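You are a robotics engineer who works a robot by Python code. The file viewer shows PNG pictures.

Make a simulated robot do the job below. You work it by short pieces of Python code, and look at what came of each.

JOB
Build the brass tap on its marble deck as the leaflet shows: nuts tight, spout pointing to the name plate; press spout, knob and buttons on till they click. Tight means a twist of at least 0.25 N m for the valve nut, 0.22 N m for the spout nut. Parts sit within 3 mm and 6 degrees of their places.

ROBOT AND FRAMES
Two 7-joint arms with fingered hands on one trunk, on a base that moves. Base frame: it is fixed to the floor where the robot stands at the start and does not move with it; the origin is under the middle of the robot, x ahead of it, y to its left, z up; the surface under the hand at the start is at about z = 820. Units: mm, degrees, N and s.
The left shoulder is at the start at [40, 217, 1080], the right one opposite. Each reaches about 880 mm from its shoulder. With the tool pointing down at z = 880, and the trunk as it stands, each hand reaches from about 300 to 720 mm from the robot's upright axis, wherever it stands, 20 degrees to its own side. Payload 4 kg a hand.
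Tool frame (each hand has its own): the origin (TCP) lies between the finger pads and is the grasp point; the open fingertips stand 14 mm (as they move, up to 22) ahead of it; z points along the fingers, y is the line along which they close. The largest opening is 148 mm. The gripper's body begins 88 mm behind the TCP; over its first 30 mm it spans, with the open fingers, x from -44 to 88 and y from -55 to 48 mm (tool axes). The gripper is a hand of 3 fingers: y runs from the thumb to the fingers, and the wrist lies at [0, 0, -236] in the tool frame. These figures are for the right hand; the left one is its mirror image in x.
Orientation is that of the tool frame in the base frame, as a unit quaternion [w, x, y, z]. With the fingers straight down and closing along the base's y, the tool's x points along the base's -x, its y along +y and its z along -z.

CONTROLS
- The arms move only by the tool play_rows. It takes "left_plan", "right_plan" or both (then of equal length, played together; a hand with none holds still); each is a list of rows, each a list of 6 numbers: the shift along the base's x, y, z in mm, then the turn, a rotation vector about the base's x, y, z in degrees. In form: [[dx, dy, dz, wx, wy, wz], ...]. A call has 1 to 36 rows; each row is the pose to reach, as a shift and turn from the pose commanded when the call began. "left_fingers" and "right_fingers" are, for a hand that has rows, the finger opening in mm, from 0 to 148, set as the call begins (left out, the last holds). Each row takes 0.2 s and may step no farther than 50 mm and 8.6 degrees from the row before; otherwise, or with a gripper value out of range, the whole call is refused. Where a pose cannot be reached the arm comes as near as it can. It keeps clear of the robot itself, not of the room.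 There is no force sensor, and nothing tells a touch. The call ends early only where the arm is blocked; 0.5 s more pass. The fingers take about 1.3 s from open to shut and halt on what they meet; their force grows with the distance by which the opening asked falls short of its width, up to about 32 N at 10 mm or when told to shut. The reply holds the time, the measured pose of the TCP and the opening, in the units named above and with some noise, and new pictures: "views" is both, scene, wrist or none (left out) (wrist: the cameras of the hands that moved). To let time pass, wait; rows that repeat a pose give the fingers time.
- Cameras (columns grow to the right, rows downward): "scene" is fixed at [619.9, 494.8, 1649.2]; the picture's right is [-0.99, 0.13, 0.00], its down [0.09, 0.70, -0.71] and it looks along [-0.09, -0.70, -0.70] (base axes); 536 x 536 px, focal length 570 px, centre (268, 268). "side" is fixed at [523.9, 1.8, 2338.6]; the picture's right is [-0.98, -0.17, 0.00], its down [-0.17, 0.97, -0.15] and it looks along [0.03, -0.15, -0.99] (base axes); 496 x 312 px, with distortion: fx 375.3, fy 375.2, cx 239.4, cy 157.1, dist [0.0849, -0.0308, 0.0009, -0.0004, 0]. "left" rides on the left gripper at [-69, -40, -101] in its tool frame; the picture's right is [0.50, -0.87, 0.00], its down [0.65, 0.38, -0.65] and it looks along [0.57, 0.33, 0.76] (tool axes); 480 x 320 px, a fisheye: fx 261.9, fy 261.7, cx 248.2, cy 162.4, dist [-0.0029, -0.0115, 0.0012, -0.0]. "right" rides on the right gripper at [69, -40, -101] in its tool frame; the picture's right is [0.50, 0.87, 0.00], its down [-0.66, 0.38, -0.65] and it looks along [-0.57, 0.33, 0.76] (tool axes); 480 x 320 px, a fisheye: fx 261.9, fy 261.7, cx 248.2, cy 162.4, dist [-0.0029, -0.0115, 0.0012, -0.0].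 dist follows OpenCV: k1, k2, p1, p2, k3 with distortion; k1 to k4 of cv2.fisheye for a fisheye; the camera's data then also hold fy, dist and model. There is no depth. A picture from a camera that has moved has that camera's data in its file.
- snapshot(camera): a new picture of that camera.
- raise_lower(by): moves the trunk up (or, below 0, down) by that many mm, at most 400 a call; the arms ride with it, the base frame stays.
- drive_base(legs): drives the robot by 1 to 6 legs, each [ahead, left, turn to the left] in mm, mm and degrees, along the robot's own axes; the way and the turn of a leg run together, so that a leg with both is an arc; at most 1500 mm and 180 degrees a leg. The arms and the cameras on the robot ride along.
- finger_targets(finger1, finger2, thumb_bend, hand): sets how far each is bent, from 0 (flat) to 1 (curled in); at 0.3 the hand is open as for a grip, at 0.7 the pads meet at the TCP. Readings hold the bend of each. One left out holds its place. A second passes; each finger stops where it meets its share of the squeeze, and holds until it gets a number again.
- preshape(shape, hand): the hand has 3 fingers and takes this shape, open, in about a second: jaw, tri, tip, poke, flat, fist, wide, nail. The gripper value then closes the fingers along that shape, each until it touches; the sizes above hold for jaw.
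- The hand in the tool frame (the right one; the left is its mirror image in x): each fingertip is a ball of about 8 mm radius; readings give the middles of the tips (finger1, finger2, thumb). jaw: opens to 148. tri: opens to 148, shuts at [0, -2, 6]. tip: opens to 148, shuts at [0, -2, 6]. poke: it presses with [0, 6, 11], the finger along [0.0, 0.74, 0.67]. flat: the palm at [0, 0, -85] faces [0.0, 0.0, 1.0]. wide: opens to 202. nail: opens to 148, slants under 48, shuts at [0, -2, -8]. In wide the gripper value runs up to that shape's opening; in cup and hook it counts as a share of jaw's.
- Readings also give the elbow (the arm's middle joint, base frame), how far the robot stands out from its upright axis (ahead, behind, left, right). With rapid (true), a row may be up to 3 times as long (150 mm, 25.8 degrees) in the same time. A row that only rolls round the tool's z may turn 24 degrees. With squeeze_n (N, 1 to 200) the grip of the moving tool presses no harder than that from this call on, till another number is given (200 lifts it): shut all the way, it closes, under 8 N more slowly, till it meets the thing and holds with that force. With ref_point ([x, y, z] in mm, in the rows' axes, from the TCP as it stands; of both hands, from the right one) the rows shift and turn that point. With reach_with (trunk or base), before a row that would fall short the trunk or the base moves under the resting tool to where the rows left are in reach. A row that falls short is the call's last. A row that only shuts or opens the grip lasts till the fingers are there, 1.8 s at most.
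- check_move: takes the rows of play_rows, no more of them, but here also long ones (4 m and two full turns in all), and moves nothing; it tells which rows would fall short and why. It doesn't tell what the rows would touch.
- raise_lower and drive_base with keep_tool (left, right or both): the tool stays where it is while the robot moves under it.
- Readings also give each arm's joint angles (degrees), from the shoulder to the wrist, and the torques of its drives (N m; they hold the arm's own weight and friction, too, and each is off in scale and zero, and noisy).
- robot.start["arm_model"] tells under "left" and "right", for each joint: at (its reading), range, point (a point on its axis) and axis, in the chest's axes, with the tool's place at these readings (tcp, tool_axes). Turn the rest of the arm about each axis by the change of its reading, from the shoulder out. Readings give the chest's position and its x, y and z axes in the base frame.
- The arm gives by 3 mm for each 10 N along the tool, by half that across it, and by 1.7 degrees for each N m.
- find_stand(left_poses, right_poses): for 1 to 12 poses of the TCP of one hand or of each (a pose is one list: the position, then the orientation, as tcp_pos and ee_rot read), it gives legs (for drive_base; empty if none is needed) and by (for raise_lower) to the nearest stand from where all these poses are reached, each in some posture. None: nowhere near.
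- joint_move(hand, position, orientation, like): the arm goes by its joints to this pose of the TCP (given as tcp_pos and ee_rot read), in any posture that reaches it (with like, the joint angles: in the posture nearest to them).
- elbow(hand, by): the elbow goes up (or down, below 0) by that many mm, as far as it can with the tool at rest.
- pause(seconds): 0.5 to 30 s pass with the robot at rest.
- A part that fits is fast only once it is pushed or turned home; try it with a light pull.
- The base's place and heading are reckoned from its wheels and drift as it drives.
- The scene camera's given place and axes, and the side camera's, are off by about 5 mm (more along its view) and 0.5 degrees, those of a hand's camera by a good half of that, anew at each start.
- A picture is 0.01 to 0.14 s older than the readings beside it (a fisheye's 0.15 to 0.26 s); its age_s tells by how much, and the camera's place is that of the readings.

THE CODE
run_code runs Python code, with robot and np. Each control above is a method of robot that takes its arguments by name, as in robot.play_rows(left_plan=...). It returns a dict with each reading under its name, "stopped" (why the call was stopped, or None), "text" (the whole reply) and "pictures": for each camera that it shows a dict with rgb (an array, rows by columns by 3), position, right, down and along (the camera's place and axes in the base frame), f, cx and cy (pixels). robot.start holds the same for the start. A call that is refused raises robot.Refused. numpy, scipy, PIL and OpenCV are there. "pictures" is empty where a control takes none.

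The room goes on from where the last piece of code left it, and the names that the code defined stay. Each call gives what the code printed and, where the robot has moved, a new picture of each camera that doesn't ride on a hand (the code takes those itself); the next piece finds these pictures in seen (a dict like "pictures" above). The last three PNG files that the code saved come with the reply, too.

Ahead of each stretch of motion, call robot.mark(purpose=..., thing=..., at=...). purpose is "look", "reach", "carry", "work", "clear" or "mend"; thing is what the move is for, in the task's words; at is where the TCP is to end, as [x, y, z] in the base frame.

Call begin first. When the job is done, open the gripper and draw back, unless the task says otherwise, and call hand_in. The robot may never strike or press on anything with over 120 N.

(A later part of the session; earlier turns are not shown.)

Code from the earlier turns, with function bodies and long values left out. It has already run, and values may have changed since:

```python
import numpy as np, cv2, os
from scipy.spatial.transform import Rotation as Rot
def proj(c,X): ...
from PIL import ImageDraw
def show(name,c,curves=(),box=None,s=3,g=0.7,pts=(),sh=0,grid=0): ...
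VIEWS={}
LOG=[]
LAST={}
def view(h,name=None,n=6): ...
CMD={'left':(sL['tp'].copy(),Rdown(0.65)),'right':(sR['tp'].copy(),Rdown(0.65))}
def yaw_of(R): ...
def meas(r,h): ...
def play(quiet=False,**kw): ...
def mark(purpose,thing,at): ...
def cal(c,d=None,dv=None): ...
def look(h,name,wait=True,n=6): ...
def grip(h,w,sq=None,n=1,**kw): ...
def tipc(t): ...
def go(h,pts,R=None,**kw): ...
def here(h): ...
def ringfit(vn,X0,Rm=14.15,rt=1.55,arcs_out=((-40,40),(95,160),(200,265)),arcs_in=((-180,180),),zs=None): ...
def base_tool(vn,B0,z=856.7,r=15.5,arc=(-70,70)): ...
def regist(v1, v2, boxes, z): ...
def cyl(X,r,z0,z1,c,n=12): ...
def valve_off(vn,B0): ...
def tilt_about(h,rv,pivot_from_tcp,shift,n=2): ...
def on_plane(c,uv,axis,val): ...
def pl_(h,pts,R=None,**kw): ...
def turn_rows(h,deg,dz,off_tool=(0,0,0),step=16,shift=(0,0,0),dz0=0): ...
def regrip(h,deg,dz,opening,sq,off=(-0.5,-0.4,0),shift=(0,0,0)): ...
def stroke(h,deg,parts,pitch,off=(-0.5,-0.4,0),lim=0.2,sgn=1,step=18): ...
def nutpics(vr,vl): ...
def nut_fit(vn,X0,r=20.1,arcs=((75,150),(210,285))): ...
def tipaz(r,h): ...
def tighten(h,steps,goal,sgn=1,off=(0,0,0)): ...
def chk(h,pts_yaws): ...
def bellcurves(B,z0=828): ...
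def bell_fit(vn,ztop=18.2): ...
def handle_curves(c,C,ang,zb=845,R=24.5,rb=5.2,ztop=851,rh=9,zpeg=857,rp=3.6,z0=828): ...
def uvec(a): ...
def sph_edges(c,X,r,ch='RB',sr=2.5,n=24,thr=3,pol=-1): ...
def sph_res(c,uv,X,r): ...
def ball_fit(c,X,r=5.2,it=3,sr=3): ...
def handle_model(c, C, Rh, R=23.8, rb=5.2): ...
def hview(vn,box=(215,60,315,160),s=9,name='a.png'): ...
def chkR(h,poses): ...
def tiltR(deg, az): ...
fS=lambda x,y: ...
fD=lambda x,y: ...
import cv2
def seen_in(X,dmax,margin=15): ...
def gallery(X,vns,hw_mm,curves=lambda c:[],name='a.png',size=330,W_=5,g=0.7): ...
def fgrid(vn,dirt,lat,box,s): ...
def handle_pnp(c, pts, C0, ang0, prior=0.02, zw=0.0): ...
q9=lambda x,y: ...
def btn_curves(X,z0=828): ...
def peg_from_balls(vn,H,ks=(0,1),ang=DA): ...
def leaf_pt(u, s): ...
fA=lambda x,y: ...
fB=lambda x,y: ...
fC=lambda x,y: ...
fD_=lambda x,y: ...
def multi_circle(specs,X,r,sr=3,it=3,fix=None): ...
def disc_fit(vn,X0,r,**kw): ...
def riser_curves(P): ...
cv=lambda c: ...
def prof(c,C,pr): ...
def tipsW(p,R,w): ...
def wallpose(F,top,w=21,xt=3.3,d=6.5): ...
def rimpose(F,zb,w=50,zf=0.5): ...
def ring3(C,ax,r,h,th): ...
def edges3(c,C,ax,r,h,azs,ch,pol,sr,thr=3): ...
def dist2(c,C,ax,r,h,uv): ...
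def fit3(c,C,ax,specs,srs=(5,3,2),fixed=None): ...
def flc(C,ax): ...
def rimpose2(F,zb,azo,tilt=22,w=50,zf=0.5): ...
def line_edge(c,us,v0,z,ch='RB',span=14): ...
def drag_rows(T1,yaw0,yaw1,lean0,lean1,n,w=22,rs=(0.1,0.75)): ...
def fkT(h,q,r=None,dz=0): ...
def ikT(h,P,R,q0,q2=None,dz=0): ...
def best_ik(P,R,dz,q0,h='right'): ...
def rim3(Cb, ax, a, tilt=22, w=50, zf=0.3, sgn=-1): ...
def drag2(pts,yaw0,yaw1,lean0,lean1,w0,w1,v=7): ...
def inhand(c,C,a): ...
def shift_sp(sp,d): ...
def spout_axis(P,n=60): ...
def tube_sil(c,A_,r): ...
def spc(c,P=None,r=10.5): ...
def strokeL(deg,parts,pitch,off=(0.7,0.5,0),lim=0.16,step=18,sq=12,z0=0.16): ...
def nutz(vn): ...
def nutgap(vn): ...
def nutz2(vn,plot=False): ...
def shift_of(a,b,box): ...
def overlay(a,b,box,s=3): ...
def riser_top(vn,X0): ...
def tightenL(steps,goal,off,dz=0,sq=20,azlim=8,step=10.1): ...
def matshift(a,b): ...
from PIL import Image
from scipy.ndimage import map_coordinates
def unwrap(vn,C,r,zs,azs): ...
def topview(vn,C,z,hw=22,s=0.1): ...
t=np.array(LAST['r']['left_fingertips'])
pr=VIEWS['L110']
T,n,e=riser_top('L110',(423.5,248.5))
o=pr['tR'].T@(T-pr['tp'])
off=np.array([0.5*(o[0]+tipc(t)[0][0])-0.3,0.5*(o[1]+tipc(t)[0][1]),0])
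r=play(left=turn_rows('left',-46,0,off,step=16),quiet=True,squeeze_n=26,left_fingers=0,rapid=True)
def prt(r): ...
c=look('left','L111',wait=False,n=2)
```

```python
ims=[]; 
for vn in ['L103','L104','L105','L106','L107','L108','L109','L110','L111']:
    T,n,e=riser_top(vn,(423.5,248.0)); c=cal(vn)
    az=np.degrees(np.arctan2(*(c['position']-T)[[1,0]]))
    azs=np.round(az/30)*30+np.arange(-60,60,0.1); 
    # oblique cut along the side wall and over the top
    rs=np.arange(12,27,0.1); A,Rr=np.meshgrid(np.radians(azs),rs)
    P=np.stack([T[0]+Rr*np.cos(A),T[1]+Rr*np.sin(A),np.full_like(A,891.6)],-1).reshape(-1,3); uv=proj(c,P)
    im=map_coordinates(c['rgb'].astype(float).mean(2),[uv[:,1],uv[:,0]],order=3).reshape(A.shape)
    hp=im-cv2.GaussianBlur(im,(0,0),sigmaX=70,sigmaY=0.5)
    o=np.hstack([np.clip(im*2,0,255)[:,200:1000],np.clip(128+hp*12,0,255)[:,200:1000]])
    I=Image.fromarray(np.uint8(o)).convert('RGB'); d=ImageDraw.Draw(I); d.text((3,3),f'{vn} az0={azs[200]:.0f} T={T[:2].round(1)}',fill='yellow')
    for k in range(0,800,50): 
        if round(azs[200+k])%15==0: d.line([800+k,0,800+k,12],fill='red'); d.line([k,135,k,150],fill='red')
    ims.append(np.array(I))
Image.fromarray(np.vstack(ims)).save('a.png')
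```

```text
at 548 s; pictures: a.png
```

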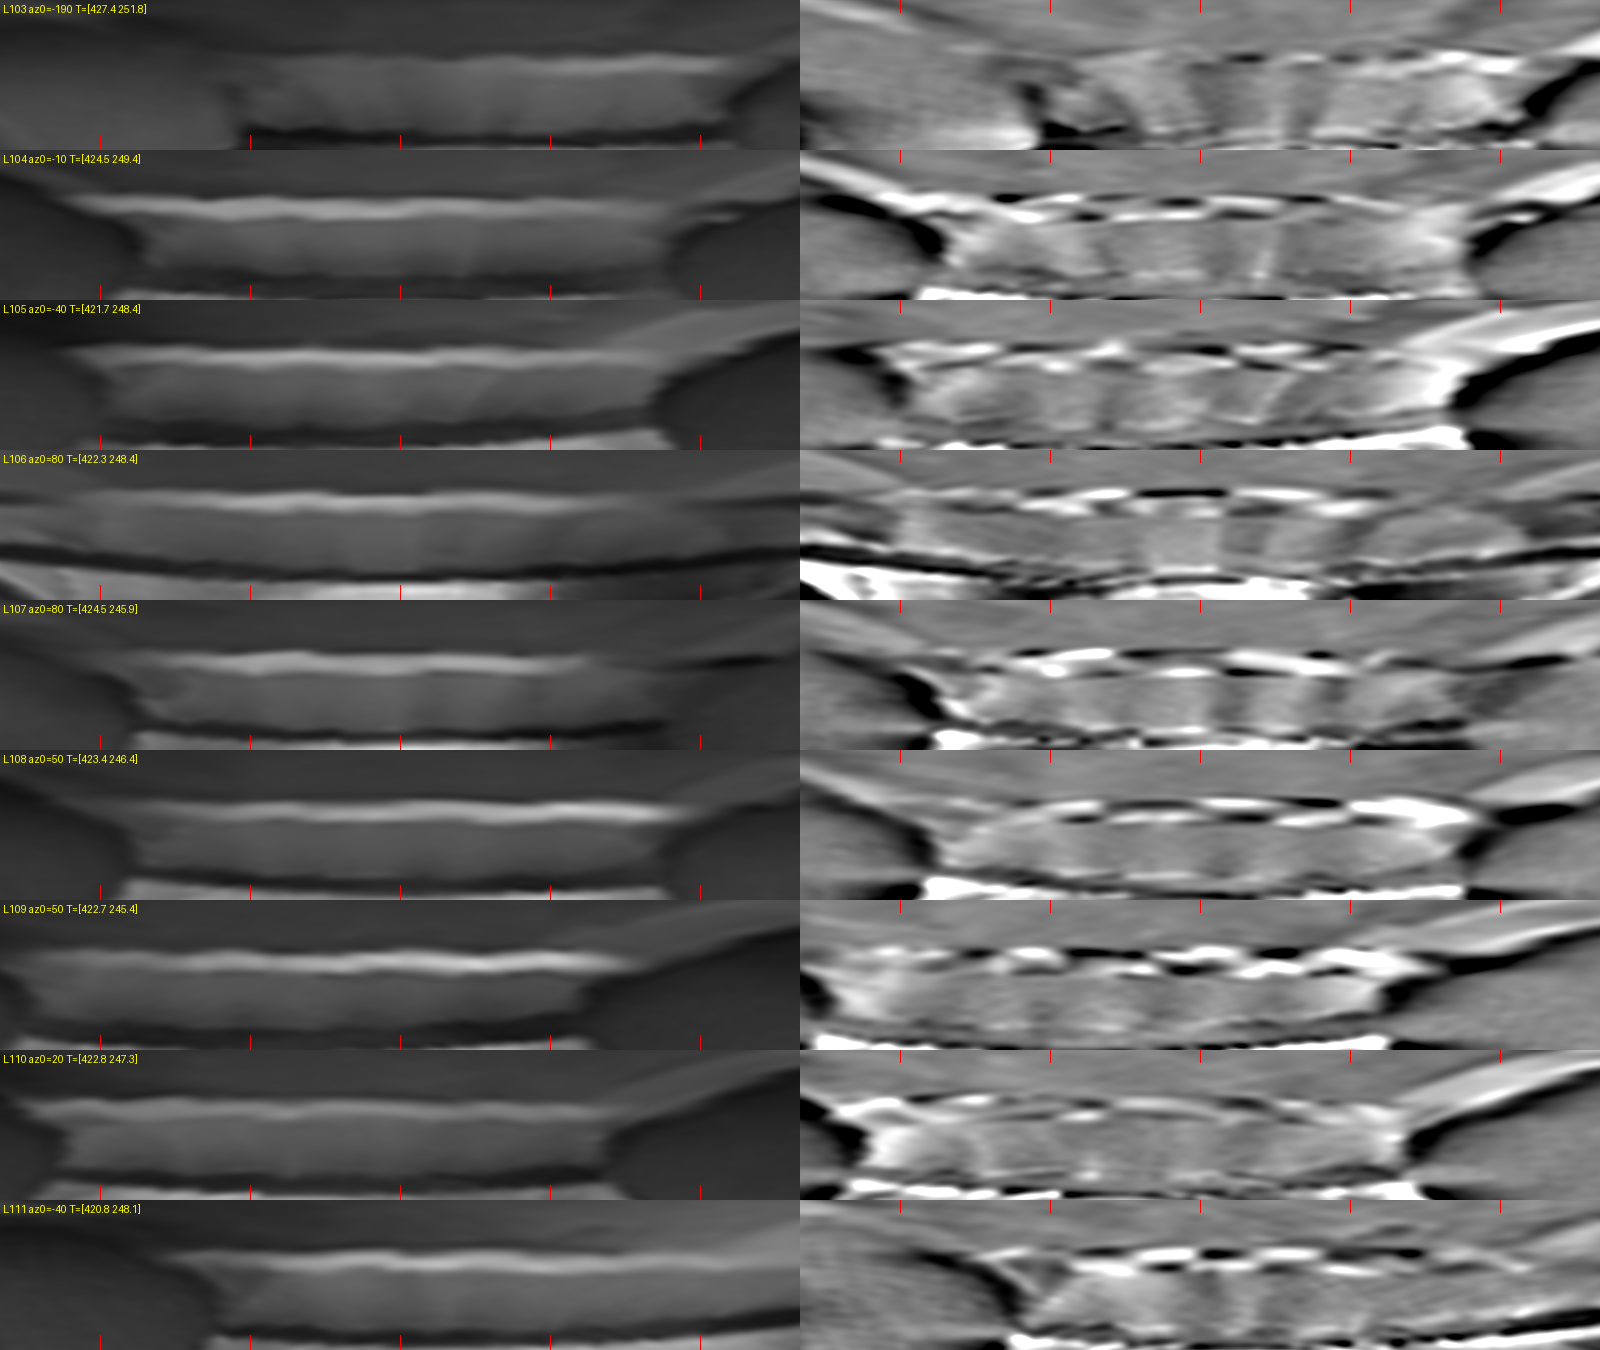

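```python
c=look('left','L112',wait=False,n=8)
def knurl(vn,plot=False):
    T,n,e=riser_top(vn,(423,248.0)); c=cal(vn)
    az=np.degrees(np.arctan2(*(c['position']-T)[[1,0]])); azs=az+np.arange(-22.5,22.5,0.1)+(8 if vn in('L111','L112') else 0)
    rs=np.arange(15.5,20.5,0.05); A,Rr=np.meshgrid(np.radians(azs),rs)
    P=np.stack([T[0]+Rr*np.cos(A),T[1]+Rr*np.sin(A),np.full_like(A,891.6)],-1).reshape(-1,3); uv=proj(c,P)
    im=map_coordinates(c['rgb'].astype(float).mean(2),[uv[:,1],uv[:,0]],order=3).reshape(A.shape)
    w=np.clip(im-(0.5*im.max(0)+0.5*im[-12:].mean(0)),0,None); rc=(w*Rr).sum(0)/w.sum(0)
    x=azs-azs.mean(); out=[]
    for N in (24,):
        M=np.c_[np.ones_like(x),x,x*x,np.cos(np.radians(N*azs)),np.sin(np.radians(N*azs))]; s=np.linalg.lstsq(M,rc,rcond=None)[0]
        out.append((round(np.hypot(s[3],s[4]),3),round((np.degrees(np.arctan2(-s[4],-s[3]))/N)%(360/N),1),round(np.std(rc-M@s),3)))
    print(vn,'yaw',round(yaw_of(c['tR']),1),T[:2].round(1),'r',rc.mean().round(2),out)
for vn in ['L103','L104','L105','L106','L107','L108','L109','L110','L111','L112']: knurl(vn)
cs=view('scene','S18'); 
show('a.png',cal('L112'),box=(180,50,320,210),s=7,sh=0.7)
```

```text
L112 tcp [424.47 248.65 894.29] err [ 1.22 -1.07 -0.31] rerr [-0.1   0.11 -0.28] read-cam [ 0.28  0.14 -1.81] w 23.2
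L103 yaw -110.0 [427.5 251.8] r 18.69 [(np.float64(0.063), np.float64(8.7), np.float64(0.218))]
L104 yaw 60.1 [424.5 249.4] r 17.82 [(np.float64(0.143), np.float64(3.8), np.float64(0.11))]
L105 yaw 20.2 [421.7 248.4] r 17.74 [(np.float64(0.134), np.float64(6.7), np.float64(0.075))]
L106 yaw 150.0 [422.3 248.4] r 17.18 [(np.float64(0.142), np.float64(7.1), np.float64(0.08))]
L107 yaw 150.0 [424.5 245.9] r 18.39 [(np.float64(0.092), np.float64(3.5), np.float64(0.288))]
L108 yaw 118.2 [423.4 246.4] r 18.14 [(np.float64(0.187), np.float64(3.7), np.float64(0.091))]
L109 yaw 104.6 [422.8 245.4] r 18.13 [(np.float64(0.215), np.float64(14.8), np.float64(0.169))]
L110 yaw 80.7 [422.8 247.3] r 17.98 [(np.float64(0.177), np.float64(11.0), np.float64(0.109))]
L111 yaw 34.4 [420.8 248.1] r 18.25 [(np.float64(0.167), np.float64(10.5), np.float64(0.14))]
L112 yaw 34.4 [420.8 248. ] r 18.25 [(np.float64(0.169), np.float64(10.6), np.float64(0.136))]
at 548 s; pictures: a.png
```

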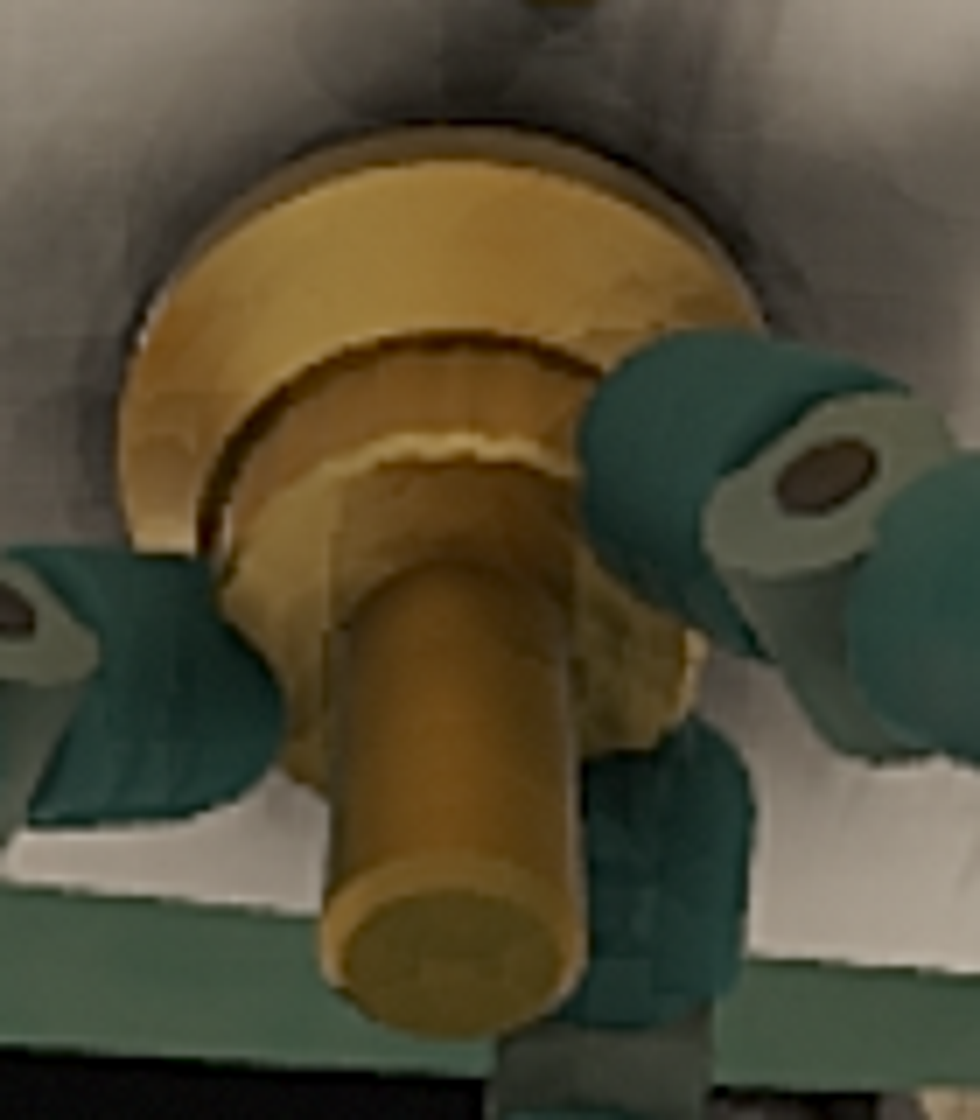

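```python
for i in range(3):
    r=robot.pause(seconds=0.5); LAST['r']=r; prt(r); print('   ',r['left_fingertips'],r['left_bend'])
c=look('left','L113',wait=False,n=6); knurl('L113')
```

```text
548.6 yaw 34.4 lag [-0.16 -0.01 -0.29] T 0.04 tq [17.75, 1.4, 8.21, -0.03, 0.64, 0.69, 0.06] err [ 1.4 -0.5 -1.4] az [ 95.  -7. -92.] rho [20.7 23.2 19.5] z [3.8 3.6 5.1] w 23.2
    [[-1.9, 20.6, 3.8], [23.0, -2.8, 3.6], [-0.6, -19.5, 5.1]] [0.68, 0.65, 0.63]
549.1 yaw 34.4 lag [-0.16 -0.01 -0.29] T 0.07 tq [17.77, 1.24, 8.12, 0.02, 0.67, 0.76, 0.03] err [ 1.4 -0.5 -1.4] az [ 95.  -7. -92.] rho [20.7 23.2 19.5] z [3.8 3.6 5.1] w 23.2
    [[-1.9, 20.6, 3.8], [23.0, -2.8, 3.6], [-0.6, -19.5, 5.1]] [0.68, 0.65, 0.63]
549.6 yaw 34.4 lag [-0.16 -0.01 -0.29] T 0.08 tq [17.77, 1.39, 7.99, -0.11, 0.69, 0.7, 0.02] err [ 1.4 -0.5 -1.4] az [ 95.  -7. -92.] rho [20.7 23.2 19.5] z [3.8 3.6 5.1] w 23.2
    [[-1.9, 20.6, 3.8], [23.0, -2.8, 3.6], [-0.6, -19.5, 5.1]] [0.68, 0.65, 0.63]
L113 tcp [424.43 248.68 894.3 ] err [ 1.17 -1.04 -0.3 ] rerr [-0.15  0.04 -0.27] read-cam [ 0.36  0.1  -1.84] w 23.2
L113 yaw 34.4 [420.6 247.7] r 18.18 [(np.float64(0.179), np.float64(12.1), np.float64(0.12))]
at 550 s; pictures: scene, side
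```

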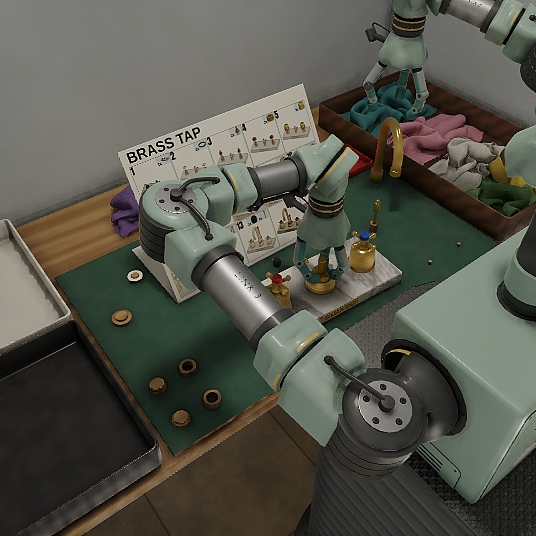

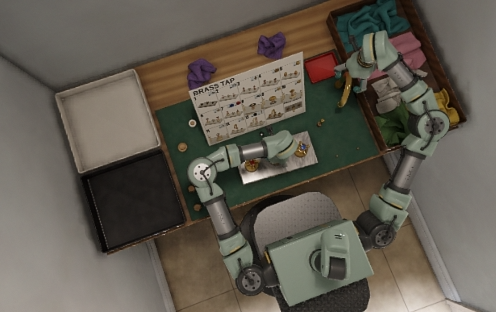

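```python
mark('work','spout nut',here('left'))
r=grip('left',42,sq=9); prt(r)
c=look('left','L114',wait=True,n=8); knurl('L114')
T,n,e=riser_top('L114',(423,248)); print(T,n,e,'in hand',(c['tR'].T@(T-c['tp'])).round(2))
show('a.png',cal('L114'),box=(170,40,330,220),s=6,sh=0.7)
```

```text
t=550.9 left p=[424.7 249.1 894.2] err=[ 1.4 -0.6 -0.4] yaw=34.4 rerr=[-0.15 -0.33 -0.29] w=42.1 q=[101.5, 9.9, -94.1, 107.7, -111.8, 101.8, 9.2]
   tips=[[-26.1, 15.2, 5.9], [24.9, 14.7, 5.9], [0.2, -29.2, 6.3]] tq=[17.0, 1.22, 7.92, -1.19, -0.11, 0.05, 0.17]
550.9 yaw 34.4 lag [-0.15 -0.33 -0.29] T -0.07 tq [17.0, 1.22, 7.92, -1.19, -0.11, 0.05, 0.17] err [ 1.4 -0.6 -0.4] az [150.  31. -90.] rho [30.2 28.9 29.2] z [5.9 5.9 6.3] w 42.1
L114 tcp [424.46 248.49 894.31] err [ 1.21 -1.23 -0.29] rerr [-0.22 -0.19 -0.22] read-cam [ 0.68  0.39 -0.35] w 42.1
L114 yaw 34.4 [422.6 246.7] r 17.69 [(np.float64(0.185), np.float64(11.1), np.float64(0.086))]
[422.593 246.692 922.2  ] 17 0.18 in hand [  2.54  -0.56 -27.89]
at 551 s; pictures: scene, side, a.png
```

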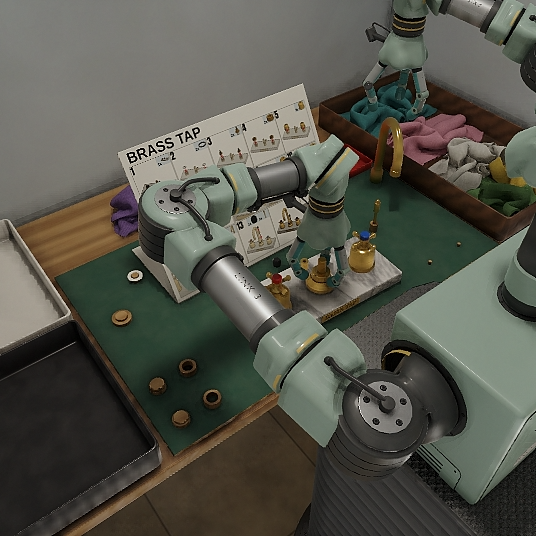

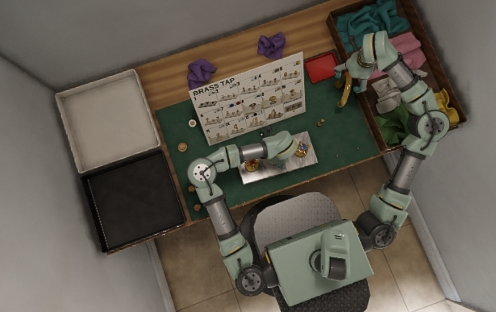

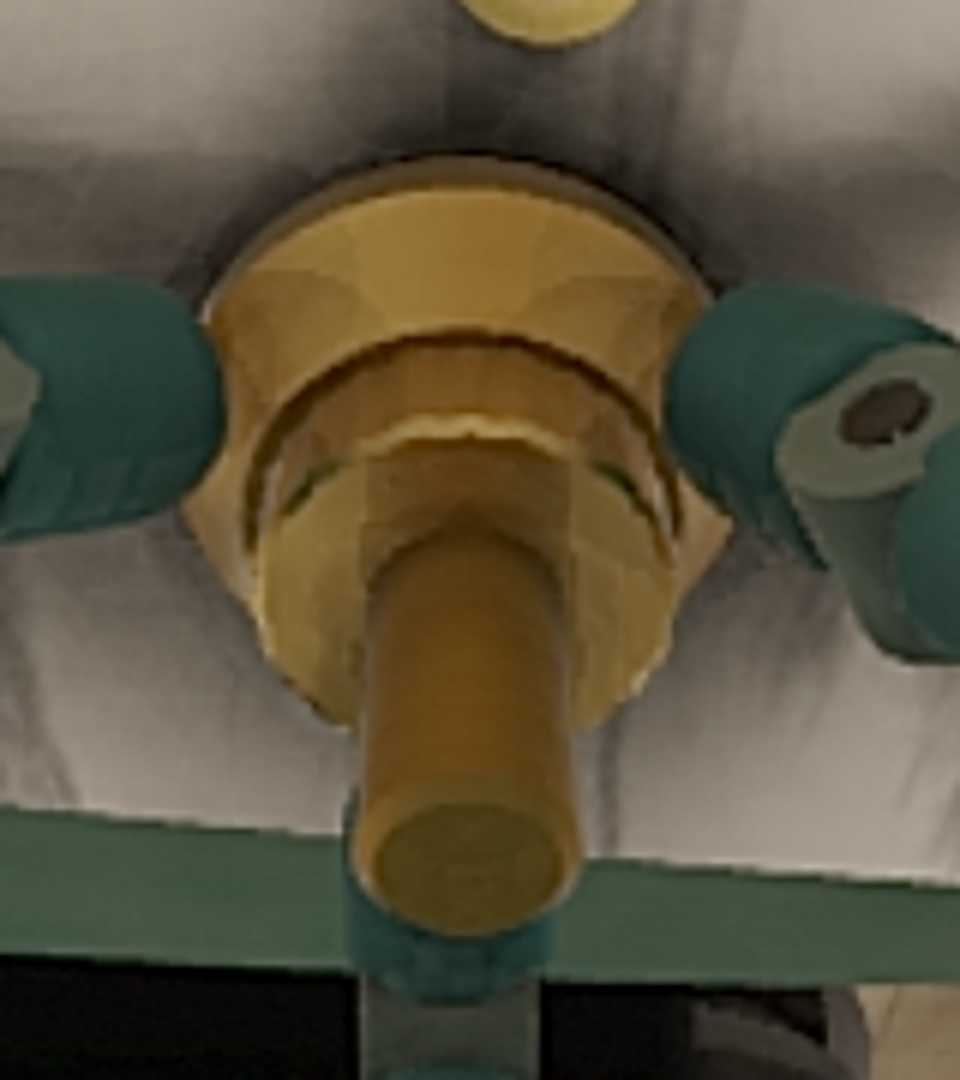

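```python
mark('work','spout nut',(422.8,247,893.6))
r=play(left=[(np.array([-1.6,-1.5,-0.7]),np.zeros(3))]*2,left_fingers=0,squeeze_n=32,quiet=True); prt(r)
t=np.array(r['left_fingertips']); off=np.r_[np.clip(tipc(t)[0][:2],-1.5,1.5),0]; print(off)
r=play(left=turn_rows('left',-50,0,off,step=25.1),quiet=True,squeeze_n=32,rapid=True); prt(r)
c=look('left','L115',wait=False,n=2)
r=grip('left',42,sq=9,quiet=True); prt(r)
c=look('left','L116',wait=True,n=8); knurl('L116')
T,n,e=riser_top('L116',(423,247)); print(T,n,e,'in hand',(c['tR'].T@(T-c['tp'])).round(2))
show('a.png',cal('L116'),box=(170,40,330,220),s=6,sh=0.7)
```

```text
552.4 yaw 34.4 lag [-0.15 -0.33 -0.29] T -0.07 tq [16.98, 1.29, 7.3, -1.92, -0.25, -0.15, 0.18] err [ 0.9 -0.2  1.5] az [153.  29. -90.] rho [20.9 18.4 19.9] z [4.6 3.8 4.3] w 30.4
[-1.441 -0.195  0.   ]
553.6 yaw -15.6 lag [ 0.36  0.03 -0.28] T 0.07 tq [17.27, 4.09, 6.76, -1.14, -0.26, 0.96, 0.04] err [ 2.  -1.7 -0.3] az [111. -10. -91.] rho [21.4 21.1 19.1] z [2.2 2.7 4. ] w 28.2
L115 tcp [423.03 247.97 893.98] err [ 1.42 -1.48  0.08] rerr [ 0.41  0.1  -0.27] read-cam [ 0.91 -1.16 -0.63] w 28.2
554.8 yaw -15.5 lag [ 0.26 -0.02 -0.19] T -0.07 tq [17.39, 1.79, 7.96, -1.39, -0.06, 0.07, 0.18] err [ 1.1 -0.3  0.5] az [150.  30. -90.] rho [29.8 29.8 28.4] z [6.1 6.  6.4] w 42.0
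L116 tcp [422.65 249.38 893.99] err [ 1.04 -0.06  0.09] rerr [ 0.26 -0.04 -0.13] read-cam [ 0.4  -1.14  0.69] w 41.8
L116 yaw -15.5 [421.8 248.8] r 18.14 [(np.float64(0.21), np.float64(15.0), np.float64(0.089))]
[421.769 248.758 922.2  ] 21 0.19 in hand [  0.7   -0.71 -28.22]
at 555 s; pictures: scene, side, a.png
```

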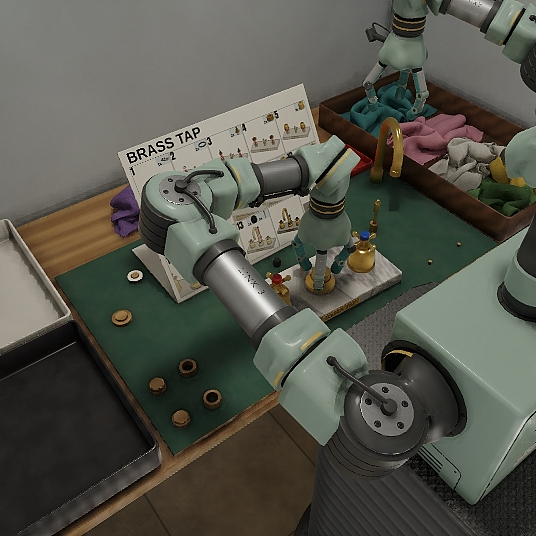

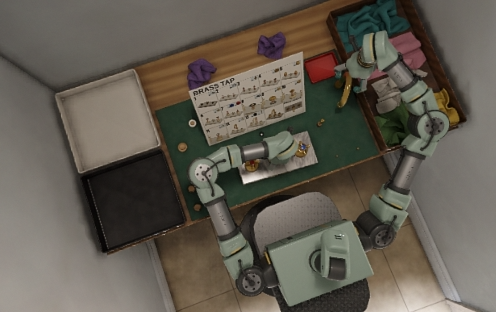

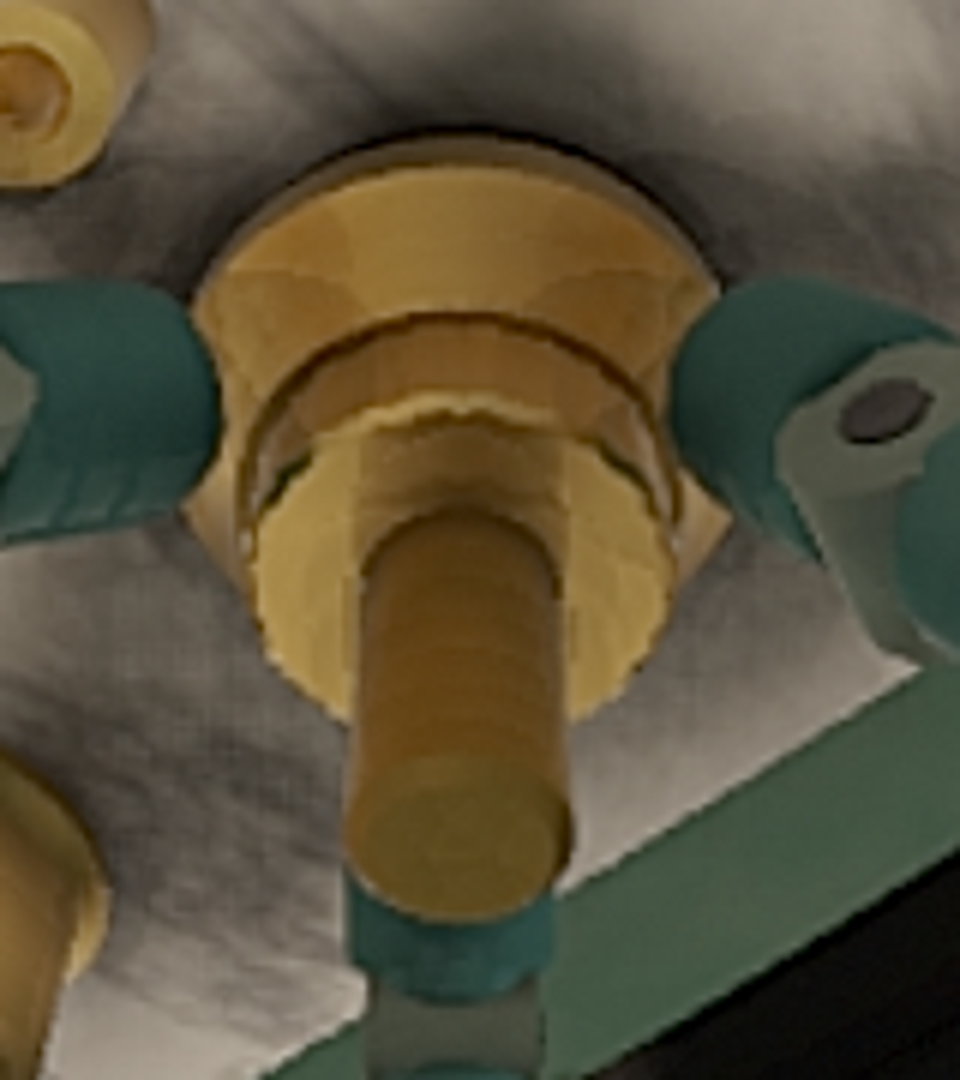

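```python
def prof(vn):
    c=cal(vn); T,n,e=riser_top(vn,(423.5,248.5))
    az=np.degrees(np.arctan2(*(c['position']-T)[[1,0]])); azs=az+np.arange(-15,15,0.25)
    rs=np.arange(4,30,0.02); out=[]
    # profile in the plane of the flange's top, along rays through the axis
    A,Rr=np.meshgrid(np.radians(azs),np.arange(0,32,0.02))
    zz=879.3
    # rings of constant look: vertical cylinder r=17.3 unwrapped, z as the coordinate
    zs=np.arange(858,896,0.02); A,Z=np.meshgrid(np.radians(azs),zs)
    P=np.stack([T[0]+17.3*np.cos(A),T[1]+17.3*np.sin(A),Z],-1).reshape(-1,3); uv=proj(c,P)
    im=map_coordinates(c['rgb'].astype(float).mean(2),[uv[:,1],uv[:,0]],order=3).reshape(A.shape)
    p=im.mean(1); g=np.gradient(p,zs)
    # cone's lower edge (dark->bright going up), flange top edge (bright->dark), dark ring minimum, highlight maximum
    ic=np.argmin(np.where((zs>872)&(zs<884),g,0)); ih=np.argmax(np.where(zs>zs[ic]+6,p,0)); 
    w=np.clip(p-0.5*(p[ih]+p[ih-110]),0,None)*(np.abs(zs-zs[ih])<2); zh=(w*zs).sum()/w.sum()
    im_=np.argmin(np.where((zs>zs[ic])&(zs<zs[ic]+4),p,999)); idd=np.argmax(np.where((zs>zs[im_])&(zs<zs[im_]+3),g,-999))
    print(vn,'yaw',round(yaw_of(c['tR']),1),'flange edge',zs[ic].round(2),'ring end',(zs[idd]-zs[ic]).round(2),'highlight above edge',(zh-zs[ic]).round(2),'ring depth',(p[im_]/p[idd+40]).round(2))
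    return zs-zs[ic],p
im=Image.new('RGB',(1400,900),'white'); d=ImageDraw.Draw(im); cols=['gray','black','orange','brown','blue','cyan','green','lime','magenta','purple','red','navy']
for k,vn in enumerate(['L101','L102','L103','L104','L105','L106','L107','L108','L109','L110','L114','L116']):
    try:
        z,p=prof(vn); s=(z>-4)&(z<18); d.line([(200+60*a,900-k*60-60*b/np.median(p[(z>6)&(z<9)])*1.3) for a,b in zip(z[s],p[s])],fill=cols[k],width=2); d.text((1300,820-k*60),vn,fill=cols[k])
    except Exception as e: print(vn,e)
for a in range(-2,18): d.line([200+60*a,0,200+60*a,900],fill=(220,220,220))
im.save('a.png')
```

```text
L101 yaw -125.0 flange edge 874.88 ring end 3.28 highlight above edge 17.23 ring depth 0.47
L102 yaw -124.7 flange edge 872.02 ring end 4.94 highlight above edge 18.91 ring depth 0.54
L103 yaw -110.0 flange edge 872.48 ring end 3.2 highlight above edge 16.61 ring depth 0.5
L104 yaw 60.1 flange edge 872.02 ring end 5.04 highlight above edge 18.55 ring depth 0.69
L105 yaw 20.2 flange edge 872.02 ring end 4.72 highlight above edge 18.72 ring depth 0.64
L106 yaw 150.0 flange edge 875.3 ring end 2.62 highlight above edge 16.52 ring depth 0.51
L107 yaw 150.0 flange edge 872.72 ring end 3.2 highlight above edge 16.99 ring depth 0.53
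L108 yaw 118.2 flange edge 872.02 ring end 4.42 highlight above edge 17.95 ring depth 0.56
L109 yaw 104.6 flange edge 872.02 ring end 4.56 highlight above edge 17.97 ring depth 0.6
L110 yaw 80.7 flange edge 872.14 ring end 5.14 highlight above edge 18.21 ring depth 0.57
L114 yaw 34.4 flange edge 873.42 ring end 3.5 highlight above edge 17.48 ring depth 0.5
L116 yaw -15.5 flange edge 873.26 ring end 2.9 highlight above edge 16.59 ring depth 0.55
at 555 s; pictures: a.png
```

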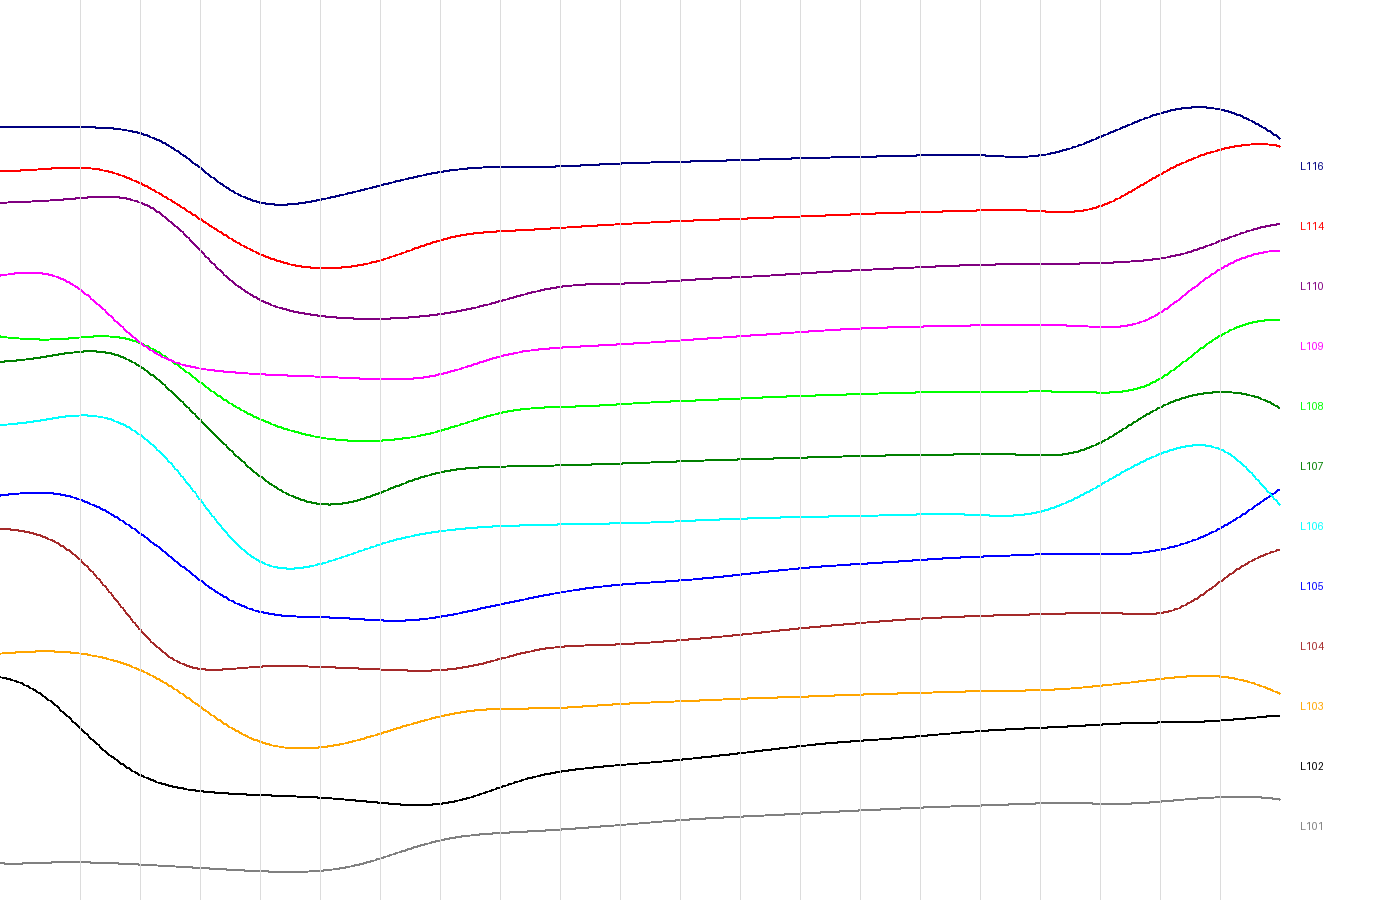

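```python
for i in range(222,len(LOG)):
    r=LOG[i]
    if 'left_fingertips' in r:
        p,R=meas(r,'left'); t=np.array(r['left_fingertips'])
        print(i,round(r['time'],1),p.round(1),round(yaw_of(R),1),'w',r['left_width'],'rho',np.hypot(t[:,0],t[:,1]).round(1),'z',t[:,2],tipaz(r,'left'),'tq',r['left_joint torques'][0],r['left_joint torques'][6],r.get('left_bend'))
def pair(a,b,box=(150,20,350,230),s=4):
    A=np.array(show(None,cal(a),box=box,s=s,sh=0.5)); B=np.array(show(None,cal(b),box=box,s=s,sh=0.5)); return np.hstack([A,B])
Image.fromarray(pair('L113','L114')).save('a.png'); Image.fromarray(pair('L115','L116')).save('b.png'); Image.fromarray(pair('L93','L94',box=(170,70,320,200),s=5.5)).save('c.png')
```

```text
222 498.0 [424.  250.5 896. ] -169.8 w 30.3 rho [22.2 23.6 22.7] z [6.1 6.1 5.2] [150.  30. -91.] tq 17.51 0.16 [0.62, 0.61, 0.62]
223 499.2 [424.3 250.9 894.3] 127.2 w 31.4 rho [22.2 22.6 22.7] z [6.1 5.6 5.2] [150.  31. -91.] tq 18.66 0.11 [0.62, 0.62, 0.62]
224 500.3 [424.2 250.5 894.6] 64.0 w 31.4 rho [21.9 22.6 22. ] z [5.8 5.6 5.4] [147.  31. -91.] tq 18.55 0.1 [0.62, 0.62, 0.62]
225 501.4 [423.8 249.4 894.4] 0.7 w 31.3 rho [21.9 23.4 22. ] z [5.8 5.6 5.4] [147.  30. -91.] tq 17.19 0.09 [0.62, 0.62, 0.62]
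226 502.6 [424.7 251.2 894.6] -62.0 w 31.4 rho [21.9 23.9 22. ] z [5.8 5.9 5.4] [147.  31. -91.] tq 18.12 0.12 [0.62, 0.61, 0.62]
227 504.2 [424.4 250.5 893.6] -124.8 w 31.4 rho [22.5 23.9 21.5] z [5.2 5.9 5.7] [152.  31. -91.] tq 15.9 0.1 [0.63, 0.62, 0.62]
228 509.2 [424.4 250.8 893.2] -169.8 w 40.0 rho [27.7 27.7 28.4] z [6.5 5.9 5.3] [149.  30. -91.] tq 17.07 0.19 [0.59, 0.59, 0.59]
229 510.2 [423.8 249.8 893.7] -169.9 w 31.3 rho [21.9 22.6 23. ] z [5.4 6.2 6.4] [150.  31. -89.] tq 17.86 0.21 [0.62, 0.62, 0.61]
230 511.8 [424.7 250.7 892.5] 109.9 w 30.4 rho [23.  23.8 23. ] z [6.1 4.7 6.4] [153.  31. -89.] tq 18.73 0.1 [0.62, 0.62, 0.62]
231 512.6 [424.7 251.3 893.3] 88.3 w 29.4 rho [24.  22.9 23. ] z [6.3 6.4 6.4] [149.  31. -89.] tq 18.87 0.09 [0.62, 0.62, 0.62]
232 513.7 [424.9 251.1 893.3] 66.2 w 29.3 rho [24.  22.9 23. ] z [6.3 6.4 6.4] [149.  31. -89.] tq 18.0 0.18 [0.62, 0.62, 0.62]
233 514.7 [425.  250.8 892.9] 43.9 w 30.6 rho [22.9 23.8 23. ] z [6.1 7.  6.4] [150.  34. -89.] tq 19.13 0.15 [0.62, 0.62, 0.62]
234 515.6 [425.2 251.  892.9] 22.4 w 30.5 rho [22.7 23.3 22.1] z [4.6 6.  5.5] [148.  30. -90.] tq 19.18 0.09 [0.62, 0.62, 0.62]
235 516.3 [425.1 250.9 892.8] 0.1 w 30.7 rho [22.7 23.3 22.1] z [4.6 6.  5.5] [148.  30. -90.] tq 19.09 0.11 [0.62, 0.62, 0.62]
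236 517.4 [426.2 249.5 892.7] -22.0 w 29.1 rho [20.2 20.8 20.2] z [4.9 4.2 4.8] [148.  27. -90.] tq 17.17 0.17 [0.64, 0.63, 0.63]
237 518.2 [424.6 249.6 894.3] -44.1 w 28.9 rho [19.6 21.6 18.8] z [4.3 4.9 5.4] [141.  21. -89.] tq 16.32 0.02 [0.64, 0.63, 0.63]
238 519.1 [424.8 248.7 894.2] -66.0 w 28.9 rho [19.6 21.9 18.8] z [3.7 4.9 5.4] [147.  26. -89.] tq 15.12 0.07 [0.65, 0.63, 0.63]
239 519.9 [421.2 246.9 894.2] -88.1 w 27.7 rho [18.3 23.4 16.5] z [3.7 6.6 3.8] [155.  21. -90.] tq 13.76 0.04 [0.65, 0.62, 0.63]
240 521.1 [422.  251.7 893.9] -110.0 w 26.4 rho [20.  20.7 16.5] z [5.4 4.1 3.8] [148.   9. -90.] tq 16.52 0.14 [0.64, 0.64, 0.64]
241 524.7 [426.1 250.5 891.4] 60.0 w 43.5 rho [29.2 29.8 28.4] z [6.3 6.5 6. ] [151.  28. -90.] tq 17.33 0.19 [0.59, 0.59, 0.58]
242 525.9 [426.2 250.8 894. ] 60.0 w 27.6 rho [22.  21.7 20.8] z [6.4 6.8 5.1] [150.  29. -92.] tq 14.57 0.17 [0.62, 0.63, 0.63]
243 527.8 [426.  250.9 893.6] 50.2 w 26.5 rho [19.3 20.1 18.2] z [5.1 4.4 5.2] [141.  24. -88.] tq 16.23 0.1 [0.65, 0.64, 0.63]
244 528.8 [426.4 250.9 893.4] 40.2 w 26.8 rho [17.6 21.1 18.2] z [4.1 5.  5.2] [136.  19. -88.] tq 15.93 0.06 [0.66, 0.63, 0.63]
245 529.9 [425.9 248.8 893.3] 30.2 w 25.9 rho [17.6 21.9 18.2] z [4.1 5.2 5.2] [136.  16. -88.] tq 14.06 -0.04 [0.66, 0.63, 0.63]
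246 531.2 [425.5 248.6 893.8] 20.3 w 25.4 rho [17.6 21.9 18.2] z [4.1 5.2 5.2] [136.  16. -88.] tq 13.79 0.06 [0.66, 0.63, 0.63]
247 533.7 [421.3 249.  891.1] 150.1 w 43.0 rho [28.4 28.6 28.9] z [6.2 5.4 5.5] [148.  28. -90.] tq 17.05 0.19 [0.59, 0.58, 0.58]
248 535.4 [420.3 248.3 893.8] 150.1 w 30.1 rho [22.1 22.8 22. ] z [5.  6.1 4.8] [149.  30. -91.] tq 15.1 0.02 [0.63, 0.62, 0.62]
249 537.2 [420.7 248.2 894.2] 142.1 w 27.3 rho [18.9 20.5 20.2] z [5.7 4.8 4.5] [147.  28. -89.] tq 15.27 0.07 [0.64, 0.63, 0.62]
250 538.5 [421.1 248.9 894.3] 134.3 w 27.0 rho [19.4 20.5 20.2] z [5.  4.8 4.5] [149.  28. -89.] tq 14.29 0.08 [0.64, 0.64, 0.63]
251 540.0 [421.3 249.5 894.3] 126.4 w 26.7 rho [19.  21.4 20.2] z [6.  4.9 4.5] [146.  27. -89.] tq 13.88 -0.04 [0.64, 0.63, 0.62]
252 541.2 [421.5 249.3 894.2] 118.6 w 26.7 rho [19.  21.6 20.1] z [6.  4.8 7.1] [146.  28. -88.] tq 13.44 0.0 [0.64, 0.63, 0.63]
253 544.7 [421.3 249.8 894.6] 104.7 w 25.9 rho [18.5 21.2 20.5] z [6.7 4.8 6. ] [140.  18. -91.] tq 16.7 0.08 [0.65, 0.63, 0.63]
254 545.3 [422.6 249.5 894.6] 97.0 w 24.8 rho [16.2 21.9 19.5] z [6.9 5.  5.1] [135.  19. -92.] tq 18.21 -0.08 [0.65, 0.63, 0.63]
255 546.1 [422.9 249.6 894.7] 88.7 w 24.4 rho [19.5 20.4 19.5] z [6.1 5.  5.1] [132.  13. -92.] tq 17.97 -0.01 [0.65, 0.64, 0.63]
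256 546.9 [422.4 249.5 895.2] 80.8 w 24.5 rho [17.7 20.4 19.5] z [5.2 6.1 5.1] [142.  24. -92.] tq 17.78 0.14 [0.65, 0.63, 0.63]
257 548.1 [424.6 249.2 893.2] 34.4 w 23.2 rho [20.7 23.2 19.5] z [3.8 3.6 5.1] [ 95.  -7. -92.] tq 17.32 -0.03 [0.68, 0.65, 0.63]
258 550.9 [424.7 249.1 894.2] 34.4 w 42.1 rho [30.2 28.9 29.2] z [5.9 5.9 6.3] [150.  31. -90.] tq 17.0 0.17 [0.58, 0.58, 0.59]
259 552.4 [422.6 248.  895.4] 34.4 w 30.4 rho [20.9 18.4 19.9] z [4.6 3.8 4.3] [153.  29. -90.] tq 16.98 0.18 [0.64, 0.65, 0.62]
260 553.6 [423.6 247.8 893.6] -15.6 w 28.2 rho [21.4 21.1 19.1] z [2.2 2.7 4. ] [111. -10. -91.] tq 17.27 0.04 [0.66, 0.66, 0.62]
261 554.8 [422.8 249.2 894.4] -15.5 w 42.0 rho [29.8 29.8 28.4] z [6.1 6.  6.4] [150.  30. -90.] tq 17.39 0.18 [0.58, 0.58, 0.59]
at 555 s; pictures: a.png, b.png, c.png
```

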